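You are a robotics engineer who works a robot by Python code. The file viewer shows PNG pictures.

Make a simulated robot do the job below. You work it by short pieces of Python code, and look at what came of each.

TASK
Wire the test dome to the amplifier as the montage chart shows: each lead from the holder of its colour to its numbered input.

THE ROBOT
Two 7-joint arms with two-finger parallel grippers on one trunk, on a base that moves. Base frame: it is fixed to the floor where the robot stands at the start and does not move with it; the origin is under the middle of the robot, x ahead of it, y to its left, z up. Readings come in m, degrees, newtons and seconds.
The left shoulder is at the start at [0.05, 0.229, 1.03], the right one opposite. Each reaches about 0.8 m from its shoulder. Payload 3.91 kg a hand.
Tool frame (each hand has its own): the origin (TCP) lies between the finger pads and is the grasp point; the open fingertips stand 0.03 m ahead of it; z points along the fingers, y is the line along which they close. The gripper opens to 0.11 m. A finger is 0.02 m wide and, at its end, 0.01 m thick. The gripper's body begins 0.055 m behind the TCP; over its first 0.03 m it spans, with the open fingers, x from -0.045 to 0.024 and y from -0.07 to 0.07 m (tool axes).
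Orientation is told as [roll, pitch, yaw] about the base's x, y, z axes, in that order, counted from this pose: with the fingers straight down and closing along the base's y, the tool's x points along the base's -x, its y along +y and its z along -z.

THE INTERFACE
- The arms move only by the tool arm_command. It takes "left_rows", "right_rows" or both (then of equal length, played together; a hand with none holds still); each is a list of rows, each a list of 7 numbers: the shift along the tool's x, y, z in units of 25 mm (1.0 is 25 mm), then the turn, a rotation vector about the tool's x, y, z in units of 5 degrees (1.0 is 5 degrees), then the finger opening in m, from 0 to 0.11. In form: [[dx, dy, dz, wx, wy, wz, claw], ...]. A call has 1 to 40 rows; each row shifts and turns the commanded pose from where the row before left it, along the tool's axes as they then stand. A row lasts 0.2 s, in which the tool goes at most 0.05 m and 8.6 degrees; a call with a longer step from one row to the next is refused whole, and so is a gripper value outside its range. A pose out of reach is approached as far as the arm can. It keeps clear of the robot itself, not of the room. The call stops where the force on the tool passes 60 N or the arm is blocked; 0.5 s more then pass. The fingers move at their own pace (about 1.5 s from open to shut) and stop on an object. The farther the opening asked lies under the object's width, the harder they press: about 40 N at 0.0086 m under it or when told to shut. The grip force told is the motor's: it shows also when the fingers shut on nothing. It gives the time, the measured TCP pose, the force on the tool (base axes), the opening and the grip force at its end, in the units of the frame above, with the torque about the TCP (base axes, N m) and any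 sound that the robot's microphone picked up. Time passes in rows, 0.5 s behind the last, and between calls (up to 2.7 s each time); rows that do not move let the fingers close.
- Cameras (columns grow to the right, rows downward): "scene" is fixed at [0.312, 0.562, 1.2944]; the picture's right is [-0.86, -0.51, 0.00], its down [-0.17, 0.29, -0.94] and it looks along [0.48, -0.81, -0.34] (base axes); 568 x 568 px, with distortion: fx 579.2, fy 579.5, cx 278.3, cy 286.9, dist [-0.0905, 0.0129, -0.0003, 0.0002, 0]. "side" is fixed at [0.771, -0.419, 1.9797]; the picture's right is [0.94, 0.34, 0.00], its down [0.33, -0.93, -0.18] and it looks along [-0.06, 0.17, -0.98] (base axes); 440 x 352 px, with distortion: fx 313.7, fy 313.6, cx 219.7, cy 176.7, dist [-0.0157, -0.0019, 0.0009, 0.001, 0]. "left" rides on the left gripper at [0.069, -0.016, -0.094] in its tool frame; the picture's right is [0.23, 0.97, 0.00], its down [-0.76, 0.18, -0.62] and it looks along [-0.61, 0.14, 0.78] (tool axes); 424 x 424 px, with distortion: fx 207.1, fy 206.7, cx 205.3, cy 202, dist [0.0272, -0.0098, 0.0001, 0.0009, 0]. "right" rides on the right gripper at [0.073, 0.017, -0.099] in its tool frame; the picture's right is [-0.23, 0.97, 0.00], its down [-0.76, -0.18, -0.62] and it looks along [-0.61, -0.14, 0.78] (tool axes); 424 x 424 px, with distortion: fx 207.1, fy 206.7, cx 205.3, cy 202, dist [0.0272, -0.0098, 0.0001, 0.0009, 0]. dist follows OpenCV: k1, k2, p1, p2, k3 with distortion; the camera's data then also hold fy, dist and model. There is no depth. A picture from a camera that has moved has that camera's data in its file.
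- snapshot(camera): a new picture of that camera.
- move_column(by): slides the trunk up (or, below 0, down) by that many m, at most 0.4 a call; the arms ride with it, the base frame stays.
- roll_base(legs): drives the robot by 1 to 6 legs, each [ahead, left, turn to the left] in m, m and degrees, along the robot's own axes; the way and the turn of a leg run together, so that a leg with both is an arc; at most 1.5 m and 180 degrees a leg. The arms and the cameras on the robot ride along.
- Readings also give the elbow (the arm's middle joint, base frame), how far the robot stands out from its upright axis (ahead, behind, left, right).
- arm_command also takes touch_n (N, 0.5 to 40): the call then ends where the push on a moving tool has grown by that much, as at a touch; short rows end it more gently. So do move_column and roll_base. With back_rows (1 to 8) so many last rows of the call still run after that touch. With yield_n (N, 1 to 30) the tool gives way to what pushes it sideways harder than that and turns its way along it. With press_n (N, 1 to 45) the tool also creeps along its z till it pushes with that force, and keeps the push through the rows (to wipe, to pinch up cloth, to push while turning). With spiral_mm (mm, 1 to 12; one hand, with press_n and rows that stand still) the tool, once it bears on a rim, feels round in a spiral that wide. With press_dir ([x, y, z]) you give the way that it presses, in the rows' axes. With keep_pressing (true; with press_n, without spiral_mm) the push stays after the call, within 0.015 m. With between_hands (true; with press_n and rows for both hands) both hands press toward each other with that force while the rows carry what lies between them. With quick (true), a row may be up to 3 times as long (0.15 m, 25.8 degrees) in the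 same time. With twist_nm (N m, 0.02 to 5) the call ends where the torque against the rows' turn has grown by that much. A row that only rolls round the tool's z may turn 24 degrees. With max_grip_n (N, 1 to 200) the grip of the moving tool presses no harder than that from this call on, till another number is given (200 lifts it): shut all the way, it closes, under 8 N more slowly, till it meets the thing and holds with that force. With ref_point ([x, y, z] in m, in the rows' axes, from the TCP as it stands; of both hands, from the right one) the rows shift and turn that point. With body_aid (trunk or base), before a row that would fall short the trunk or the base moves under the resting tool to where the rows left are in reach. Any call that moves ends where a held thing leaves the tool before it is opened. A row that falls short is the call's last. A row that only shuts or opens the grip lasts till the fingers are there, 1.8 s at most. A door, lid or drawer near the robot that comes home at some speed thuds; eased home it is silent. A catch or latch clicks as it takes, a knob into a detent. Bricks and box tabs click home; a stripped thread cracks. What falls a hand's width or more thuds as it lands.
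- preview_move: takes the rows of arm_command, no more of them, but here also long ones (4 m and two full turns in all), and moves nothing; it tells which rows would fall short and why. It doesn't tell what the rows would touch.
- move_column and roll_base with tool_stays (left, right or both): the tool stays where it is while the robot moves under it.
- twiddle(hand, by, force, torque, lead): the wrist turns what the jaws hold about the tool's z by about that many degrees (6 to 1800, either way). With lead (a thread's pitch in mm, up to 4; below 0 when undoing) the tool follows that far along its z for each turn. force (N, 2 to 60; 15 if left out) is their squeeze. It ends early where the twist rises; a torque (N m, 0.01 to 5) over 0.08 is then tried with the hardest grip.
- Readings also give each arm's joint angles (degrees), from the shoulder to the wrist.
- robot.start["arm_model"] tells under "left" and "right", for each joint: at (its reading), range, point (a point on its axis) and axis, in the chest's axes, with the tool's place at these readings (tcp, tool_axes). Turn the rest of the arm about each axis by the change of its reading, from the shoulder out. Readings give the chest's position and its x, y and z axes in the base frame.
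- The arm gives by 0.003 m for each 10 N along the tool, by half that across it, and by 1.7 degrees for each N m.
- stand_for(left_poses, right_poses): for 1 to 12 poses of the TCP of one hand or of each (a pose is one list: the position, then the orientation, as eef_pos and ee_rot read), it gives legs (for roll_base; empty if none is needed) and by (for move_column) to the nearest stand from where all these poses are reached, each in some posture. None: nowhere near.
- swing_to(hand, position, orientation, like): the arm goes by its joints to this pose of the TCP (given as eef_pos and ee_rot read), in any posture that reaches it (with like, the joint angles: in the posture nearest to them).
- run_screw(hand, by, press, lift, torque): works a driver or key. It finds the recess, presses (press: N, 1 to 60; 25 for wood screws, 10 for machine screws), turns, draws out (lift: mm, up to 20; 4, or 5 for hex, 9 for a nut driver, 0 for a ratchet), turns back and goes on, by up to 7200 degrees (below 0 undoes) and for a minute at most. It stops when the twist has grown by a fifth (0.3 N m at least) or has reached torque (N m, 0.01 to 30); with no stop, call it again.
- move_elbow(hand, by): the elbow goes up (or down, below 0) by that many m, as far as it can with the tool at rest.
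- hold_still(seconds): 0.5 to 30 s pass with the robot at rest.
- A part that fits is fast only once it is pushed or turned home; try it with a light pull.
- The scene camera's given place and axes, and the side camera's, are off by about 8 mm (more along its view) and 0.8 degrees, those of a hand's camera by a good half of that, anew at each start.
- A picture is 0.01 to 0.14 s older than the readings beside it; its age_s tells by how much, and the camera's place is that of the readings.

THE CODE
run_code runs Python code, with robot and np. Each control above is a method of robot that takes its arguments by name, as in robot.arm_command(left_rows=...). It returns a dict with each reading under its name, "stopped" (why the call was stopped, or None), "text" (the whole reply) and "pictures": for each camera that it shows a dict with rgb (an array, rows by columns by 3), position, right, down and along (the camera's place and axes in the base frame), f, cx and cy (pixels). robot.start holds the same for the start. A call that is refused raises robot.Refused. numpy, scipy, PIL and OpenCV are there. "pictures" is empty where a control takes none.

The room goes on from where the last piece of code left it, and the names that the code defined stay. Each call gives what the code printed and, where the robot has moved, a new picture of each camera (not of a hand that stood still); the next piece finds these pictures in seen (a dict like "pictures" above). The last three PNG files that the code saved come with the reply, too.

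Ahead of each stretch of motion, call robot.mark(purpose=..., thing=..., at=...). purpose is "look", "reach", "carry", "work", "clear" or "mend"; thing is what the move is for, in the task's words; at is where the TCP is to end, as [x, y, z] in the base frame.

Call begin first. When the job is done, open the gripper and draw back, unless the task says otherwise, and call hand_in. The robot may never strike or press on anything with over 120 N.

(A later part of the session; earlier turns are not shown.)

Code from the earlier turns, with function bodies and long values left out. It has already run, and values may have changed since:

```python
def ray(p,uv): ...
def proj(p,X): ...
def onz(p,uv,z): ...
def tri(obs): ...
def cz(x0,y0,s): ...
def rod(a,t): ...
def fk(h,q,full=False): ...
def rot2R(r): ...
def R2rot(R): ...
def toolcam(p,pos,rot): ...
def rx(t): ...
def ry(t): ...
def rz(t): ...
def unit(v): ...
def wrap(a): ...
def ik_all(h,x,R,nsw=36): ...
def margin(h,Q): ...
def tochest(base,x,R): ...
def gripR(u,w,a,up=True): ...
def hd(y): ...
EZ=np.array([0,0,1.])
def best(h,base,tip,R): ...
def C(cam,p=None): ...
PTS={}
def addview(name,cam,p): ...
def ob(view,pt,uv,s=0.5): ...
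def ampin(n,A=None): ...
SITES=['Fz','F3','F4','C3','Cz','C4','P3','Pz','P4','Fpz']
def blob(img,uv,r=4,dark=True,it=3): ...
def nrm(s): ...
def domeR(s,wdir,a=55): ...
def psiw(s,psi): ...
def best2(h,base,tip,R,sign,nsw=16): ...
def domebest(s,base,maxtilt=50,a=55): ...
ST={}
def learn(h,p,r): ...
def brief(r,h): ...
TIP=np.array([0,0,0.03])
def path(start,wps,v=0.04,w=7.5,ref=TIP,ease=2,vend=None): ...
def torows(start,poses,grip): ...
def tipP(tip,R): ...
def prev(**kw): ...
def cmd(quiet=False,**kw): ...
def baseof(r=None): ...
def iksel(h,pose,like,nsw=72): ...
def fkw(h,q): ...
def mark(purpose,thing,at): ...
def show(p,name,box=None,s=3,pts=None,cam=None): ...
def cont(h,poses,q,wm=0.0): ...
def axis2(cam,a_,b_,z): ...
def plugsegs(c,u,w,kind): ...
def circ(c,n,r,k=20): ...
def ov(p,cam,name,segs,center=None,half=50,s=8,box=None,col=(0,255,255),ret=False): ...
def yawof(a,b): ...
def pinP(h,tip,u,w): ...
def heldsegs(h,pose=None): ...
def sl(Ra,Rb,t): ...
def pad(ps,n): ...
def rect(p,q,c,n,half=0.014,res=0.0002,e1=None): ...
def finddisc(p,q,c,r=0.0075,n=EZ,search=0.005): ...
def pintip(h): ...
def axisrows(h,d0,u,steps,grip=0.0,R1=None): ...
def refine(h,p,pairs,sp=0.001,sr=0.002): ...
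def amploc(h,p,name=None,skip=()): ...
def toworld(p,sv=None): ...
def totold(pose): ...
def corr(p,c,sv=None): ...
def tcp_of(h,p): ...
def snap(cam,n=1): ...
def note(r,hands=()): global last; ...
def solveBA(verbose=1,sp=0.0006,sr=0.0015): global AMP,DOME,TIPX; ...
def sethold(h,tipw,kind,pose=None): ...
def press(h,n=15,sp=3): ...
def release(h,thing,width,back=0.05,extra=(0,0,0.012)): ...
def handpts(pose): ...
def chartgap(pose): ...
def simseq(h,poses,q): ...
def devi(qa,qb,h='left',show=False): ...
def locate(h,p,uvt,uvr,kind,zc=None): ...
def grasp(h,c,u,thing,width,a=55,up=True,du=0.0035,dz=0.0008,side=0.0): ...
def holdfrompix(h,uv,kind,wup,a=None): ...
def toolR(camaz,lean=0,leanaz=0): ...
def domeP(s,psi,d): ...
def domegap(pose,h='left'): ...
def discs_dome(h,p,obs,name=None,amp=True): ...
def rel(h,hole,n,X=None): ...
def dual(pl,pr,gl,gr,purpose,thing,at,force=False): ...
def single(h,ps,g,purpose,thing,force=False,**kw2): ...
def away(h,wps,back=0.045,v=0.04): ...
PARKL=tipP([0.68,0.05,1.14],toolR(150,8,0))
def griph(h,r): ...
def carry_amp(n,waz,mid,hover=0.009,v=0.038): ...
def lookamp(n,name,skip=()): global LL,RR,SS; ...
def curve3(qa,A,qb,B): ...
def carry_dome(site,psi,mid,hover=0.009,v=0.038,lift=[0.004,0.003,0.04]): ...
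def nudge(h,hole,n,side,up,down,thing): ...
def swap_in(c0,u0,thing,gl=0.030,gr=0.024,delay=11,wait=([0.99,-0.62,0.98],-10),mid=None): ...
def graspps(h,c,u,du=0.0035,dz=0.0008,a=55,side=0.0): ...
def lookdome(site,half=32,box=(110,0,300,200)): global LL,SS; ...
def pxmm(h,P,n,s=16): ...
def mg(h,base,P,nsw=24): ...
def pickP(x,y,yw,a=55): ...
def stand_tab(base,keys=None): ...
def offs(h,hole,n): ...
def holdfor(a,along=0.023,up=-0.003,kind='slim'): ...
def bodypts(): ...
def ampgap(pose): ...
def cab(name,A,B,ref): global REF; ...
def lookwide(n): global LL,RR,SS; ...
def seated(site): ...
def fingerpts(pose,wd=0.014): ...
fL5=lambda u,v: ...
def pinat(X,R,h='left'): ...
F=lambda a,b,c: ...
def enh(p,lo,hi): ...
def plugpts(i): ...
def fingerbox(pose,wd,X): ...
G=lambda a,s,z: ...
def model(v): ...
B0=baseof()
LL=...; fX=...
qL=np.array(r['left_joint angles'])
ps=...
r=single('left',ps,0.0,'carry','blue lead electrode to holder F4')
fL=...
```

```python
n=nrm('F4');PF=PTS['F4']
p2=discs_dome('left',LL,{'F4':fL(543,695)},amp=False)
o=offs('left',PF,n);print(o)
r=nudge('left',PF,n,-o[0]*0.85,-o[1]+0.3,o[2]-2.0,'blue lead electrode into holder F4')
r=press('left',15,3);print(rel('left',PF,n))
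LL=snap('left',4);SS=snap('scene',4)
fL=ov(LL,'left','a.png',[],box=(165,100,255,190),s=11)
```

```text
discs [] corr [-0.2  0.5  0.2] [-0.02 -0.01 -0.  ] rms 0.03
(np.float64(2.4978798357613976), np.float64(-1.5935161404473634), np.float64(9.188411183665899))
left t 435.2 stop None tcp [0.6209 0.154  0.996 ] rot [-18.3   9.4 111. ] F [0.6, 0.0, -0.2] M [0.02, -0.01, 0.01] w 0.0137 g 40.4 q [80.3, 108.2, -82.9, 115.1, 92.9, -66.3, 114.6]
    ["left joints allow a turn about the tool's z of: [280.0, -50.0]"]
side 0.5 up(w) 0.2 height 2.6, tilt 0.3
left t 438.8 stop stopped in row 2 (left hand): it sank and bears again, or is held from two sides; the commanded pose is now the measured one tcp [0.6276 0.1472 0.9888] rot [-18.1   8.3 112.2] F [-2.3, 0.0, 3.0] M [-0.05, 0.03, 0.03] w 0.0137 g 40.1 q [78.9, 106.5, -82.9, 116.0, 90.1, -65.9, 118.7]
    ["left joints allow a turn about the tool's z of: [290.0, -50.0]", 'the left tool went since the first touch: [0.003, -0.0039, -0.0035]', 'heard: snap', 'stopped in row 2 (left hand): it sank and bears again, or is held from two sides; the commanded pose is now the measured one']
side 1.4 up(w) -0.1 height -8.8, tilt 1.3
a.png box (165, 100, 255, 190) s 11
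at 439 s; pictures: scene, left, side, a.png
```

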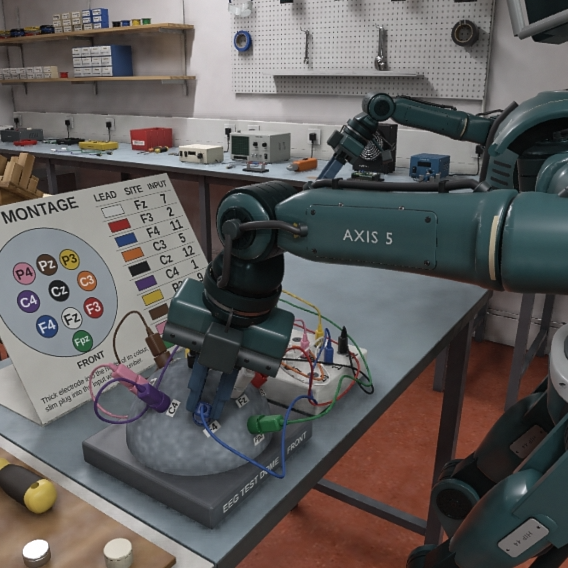

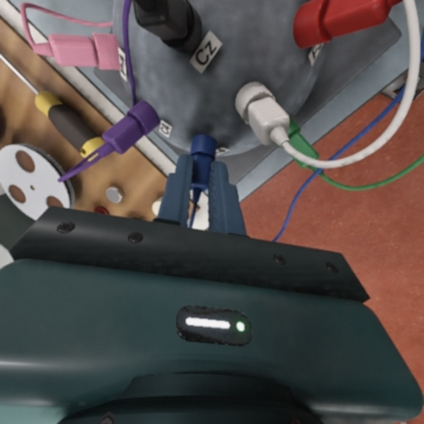

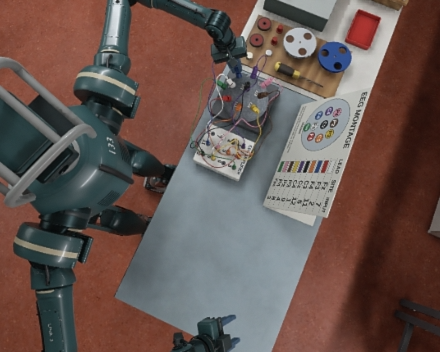

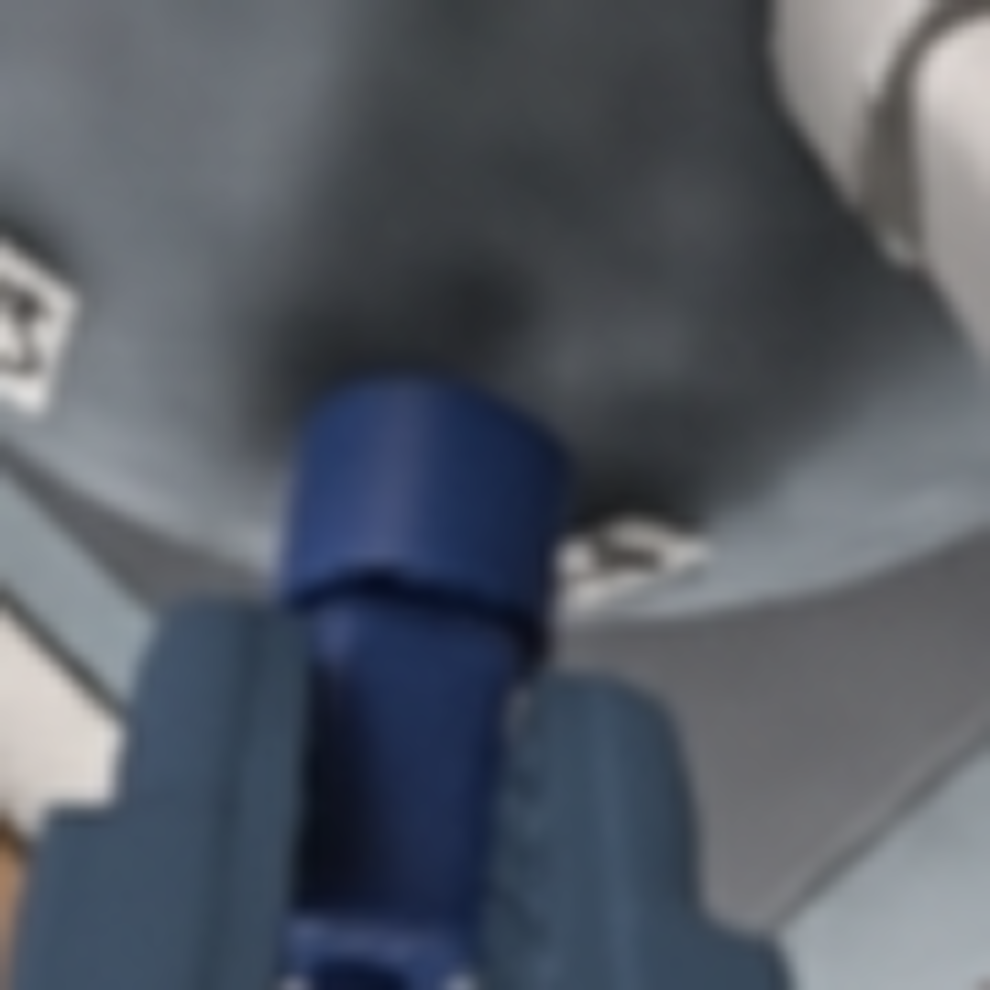

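```python
x,Ra=ST['left'];T0=x+Ra@TIP;qL=np.array(r['left_joint angles'])
cam=C('left')
def vis(pose,X):
    xx,R=pose;uv=proj(cam,(X-xx)@R)[0];u,v=uv
    lim=205+(u-50)*0.17 if u>50 else 205+(50-u)*1.2
    return 5<u<419 and 5<v<lim-5 and not(125<u<275 and v>145)
targets=[ampin(i)+[0,0,0.01] for i in (1,2,3,4,5,7,8,9,11,12)]+[PTS[s]+0.01*nrm(s) for s in SITES]
for t in (0.0,0.2,0.35,0.5,0.65,0.8):
    best=[]
    for px in (0.62,0.65,0.68):
        for py in (-0.02,0.02,0.06,0.1):
            P_=tipP([px,py,1.18],sl(Ra,PARKL[1],t));best.append((sum(vis(P_,X) for X in targets),py,px))
    print(t,sorted(best)[-3:])
```

```text
0.0 [(np.int64(12), 0.02, 0.68), (np.int64(13), 0.02, 0.62), (np.int64(13), 0.06, 0.68)]
0.2 [(np.int64(10), -0.02, 0.62), (np.int64(10), -0.02, 0.68), (np.int64(10), 0.1, 0.62)]
0.35 [(np.int64(10), 0.1, 0.68), (np.int64(11), -0.02, 0.65), (np.int64(12), -0.02, 0.68)]
0.5 [(np.int64(11), 0.06, 0.62), (np.int64(13), -0.02, 0.65), (np.int64(13), -0.02, 0.68)]
0.65 [(np.int64(15), 0.02, 0.68), (np.int64(15), 0.06, 0.65), (np.int64(15), 0.1, 0.62)]
0.8 [(18, 0.1, 0.62), (np.int64(18), 0.1, 0.65), (19, -0.02, 0.65)]
at 439 s; pictures: none, as the robot has not moved
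```

```python
Rb=sl(Ra,PARKL[1],0.82)
pl=away('left',[tipP(T0-0.05*Ra[:,2]+[0.005,-0.015,0.07],sl(Ra,Rb,0.3)),tipP([0.655,0.03,1.17],Rb)],back=0.05)
print(len(pl),simseq('left',pl[::2]+[pl[-1]],qL))
g=[0.024]*6+[0.05]*(len(pl)-6)
r=single('left',pl,g,'clear','blue lead electrode')
if r is not None:
    LL=snap('left',10);SS=snap('scene',10);SD=snap('side',10)
    ov(LL,'left','a.png',[],box=(30,0,330,220),s=4)
    ov(SS,'scene','b.png',[],box=(80,280,390,490),s=4)
    ov(SD,'side','c.png',[],box=(180,50,300,190),s=8)
```

```text
19 (16, array([  4., 117.,  19., 110., 123., -91.,  17.]), 36)
rows 19 chart 0.263
preview: every row is in reach
left t 443.7 stop None tcp [0.6513 0.032  1.1994] rot [-1.9 -9.2 -4.3] F [0.1, 0.4, 0.3] M [-0.02, 0.01, 0.0] w 0.0497 g 0.0 q [104.7, 77.5, -65.5, 110.1, 105.6, -115.9, 28.4]
    ["left joints allow a turn about the tool's z of: [200.0, -140.0]"]
a.png box (30, 0, 330, 220) s 4
b.png box (80, 280, 390, 490) s 4
c.png box (180, 50, 300, 190) s 8
at 444 s; pictures: scene, left, side, a.png, b.png, c.png
```

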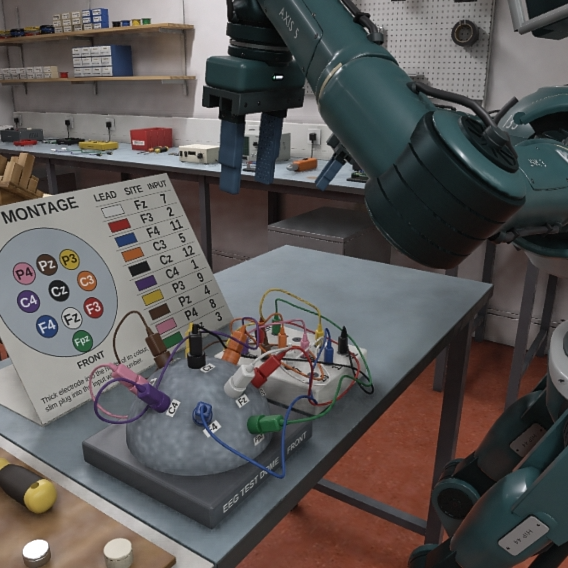

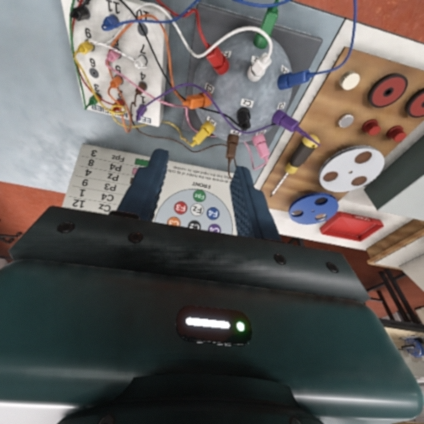

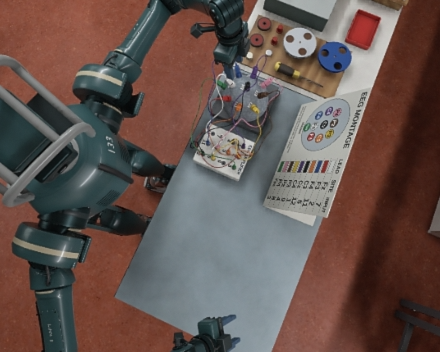

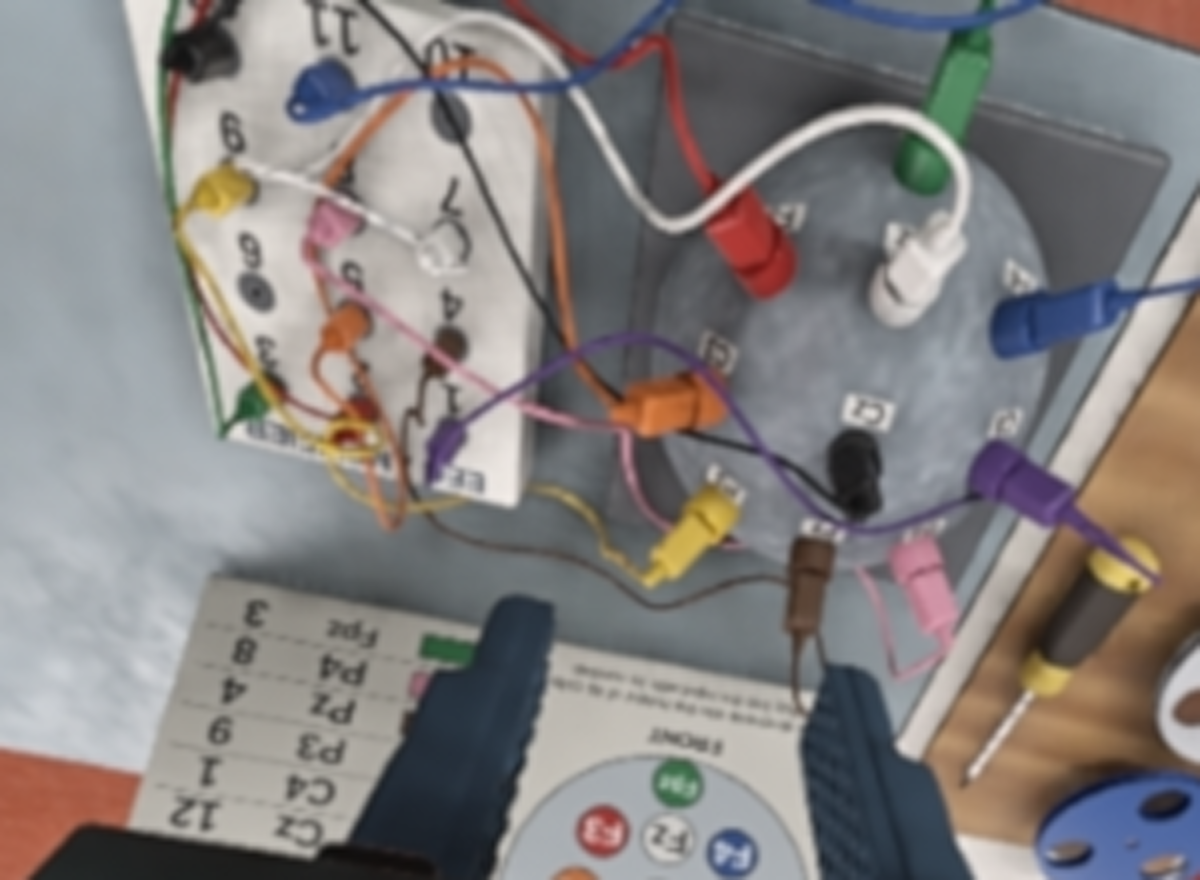

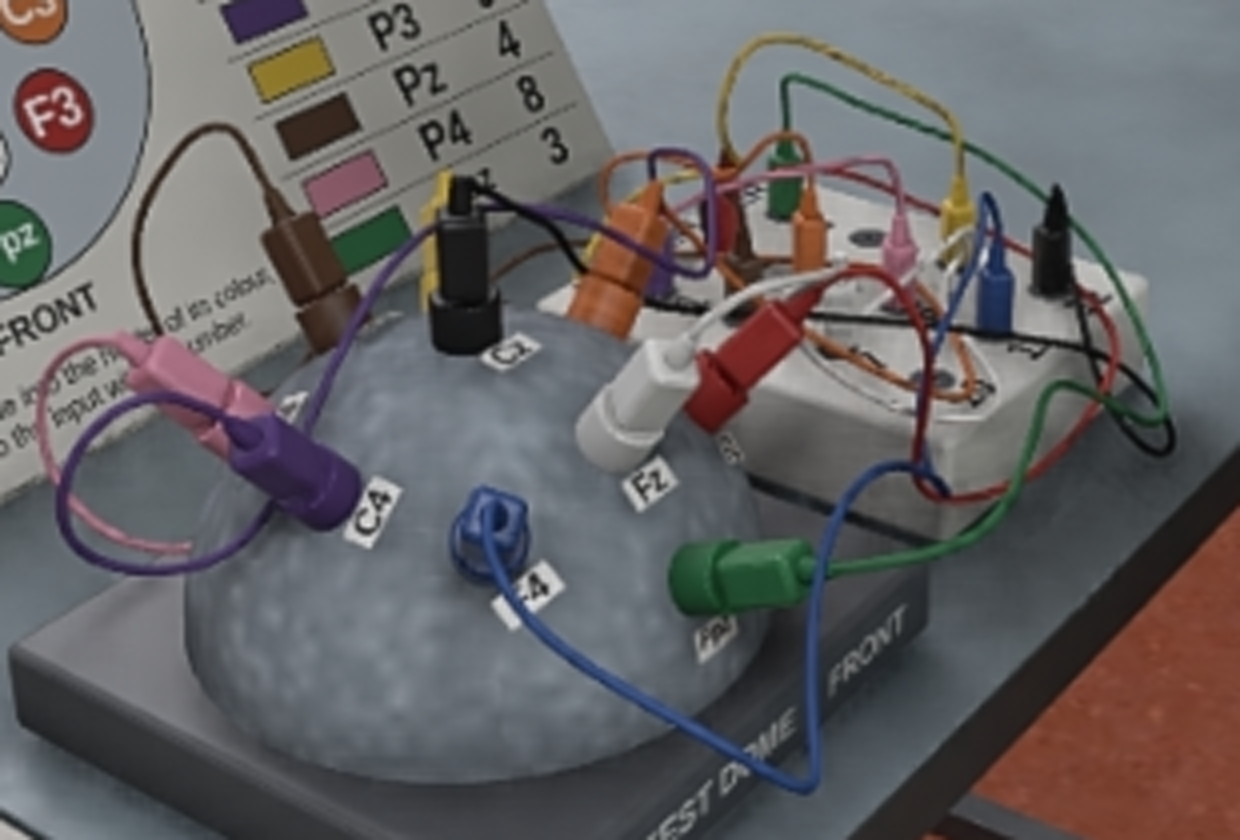

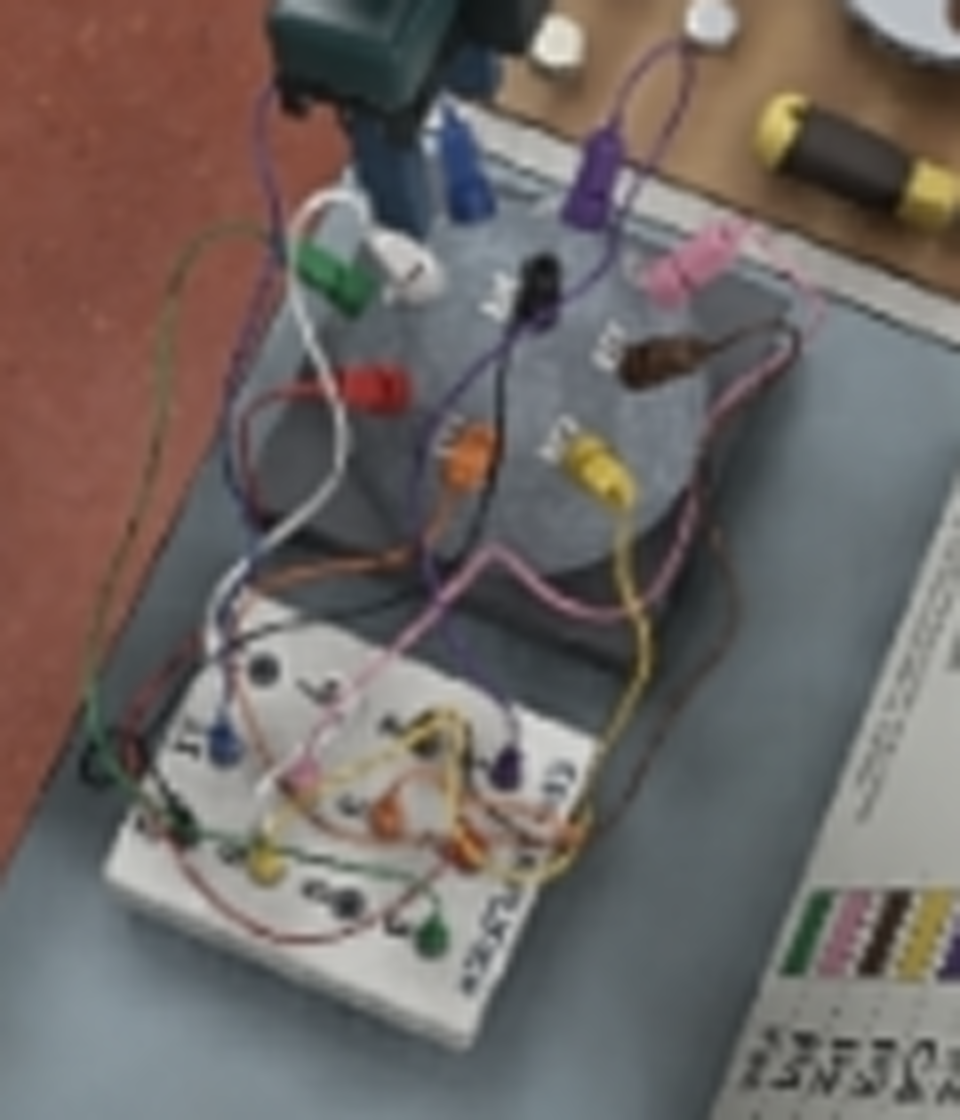

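```python
segs=[]
for i in (1,2,3,4,5,7,8,9,11,12):
    segs+=circ(ampin(i)+[0,0,0.024],EZ,0.006)+[np.array([ampin(i)+[0,0,0.024],ampin(i)+[0,0,0.036]])]
try:
    ov(SS,'scene','a.png',segs,box=(230,305,360,385),s=9)
except Exception as e:
    print(e, type(circ(ampin(1),EZ,0.006)[0]), np.shape(circ(ampin(1),EZ,0.006)[0]))
segs=[]
for s in SITES: segs+=circ(PTS[s]+0.026*nrm(s),nrm(s),0.007)
ov(LL,'left','b.png',segs,box=(175,0,325,175),s=6)
ov(SS,'scene','c.png',[],box=(85,170,235,350),s=6)
```

```text
a.png box (230, 305, 360, 385) s 9
b.png box (175, 0, 325, 175) s 6
c.png box (85, 170, 235, 350) s 6
at 444 s; pictures: a.png, b.png, c.png
```

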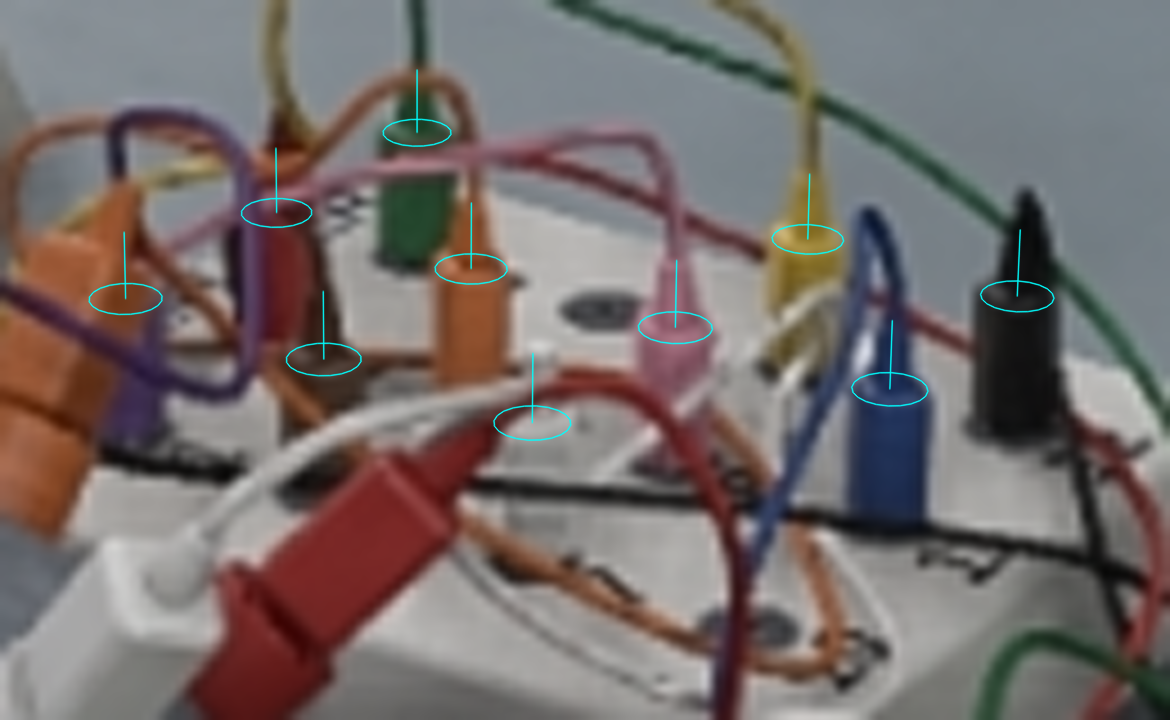

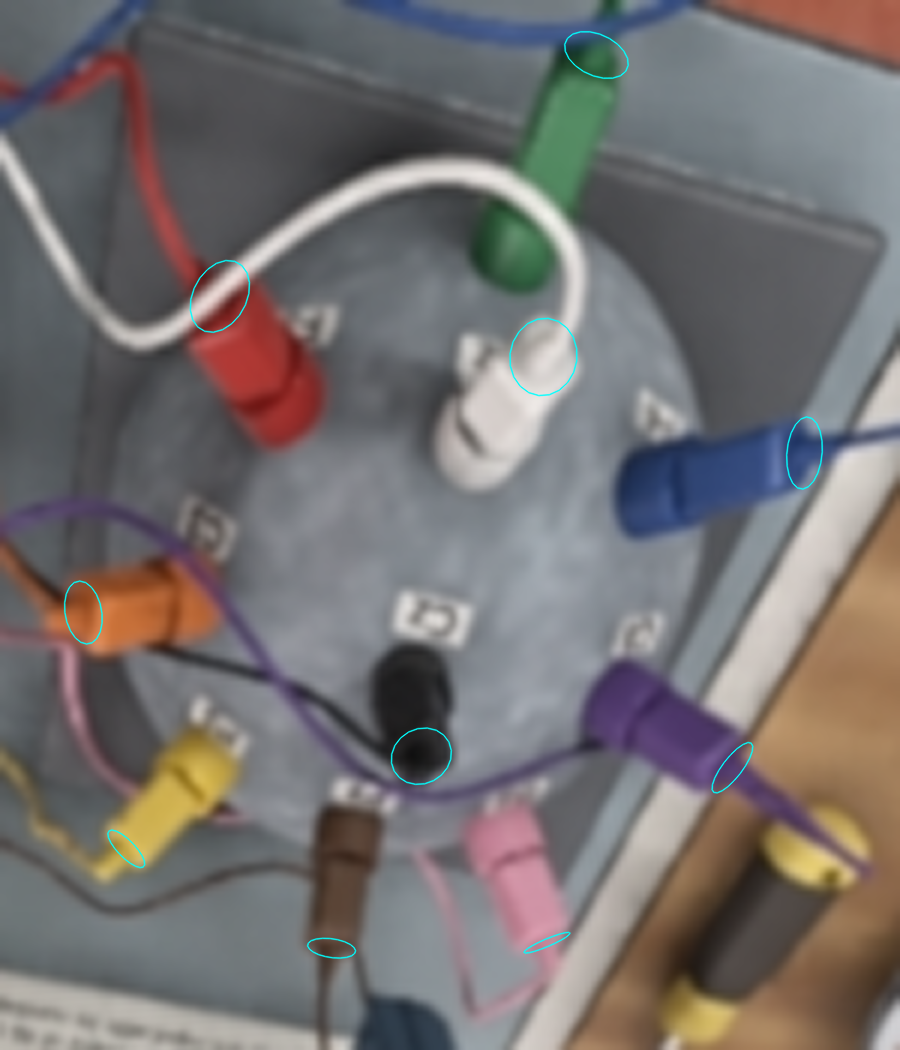

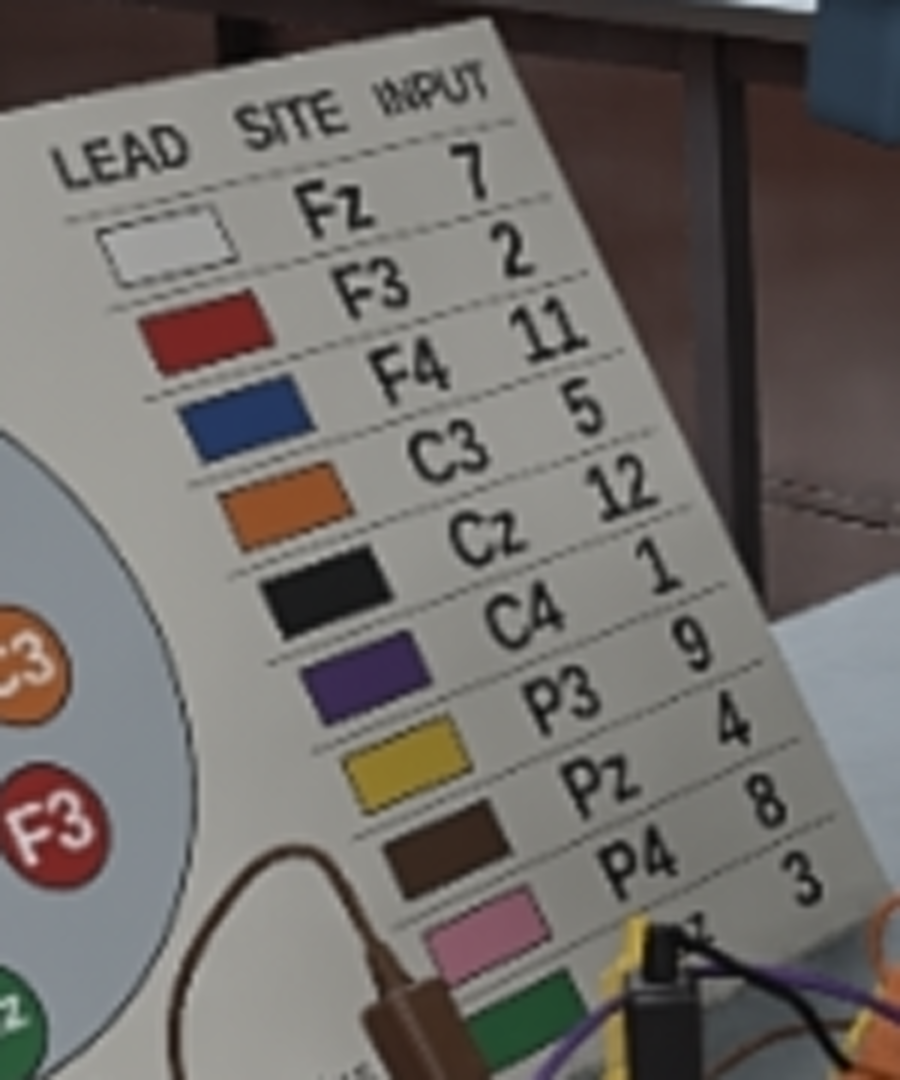

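Request:
hand_in()

```text
Handed in.
```

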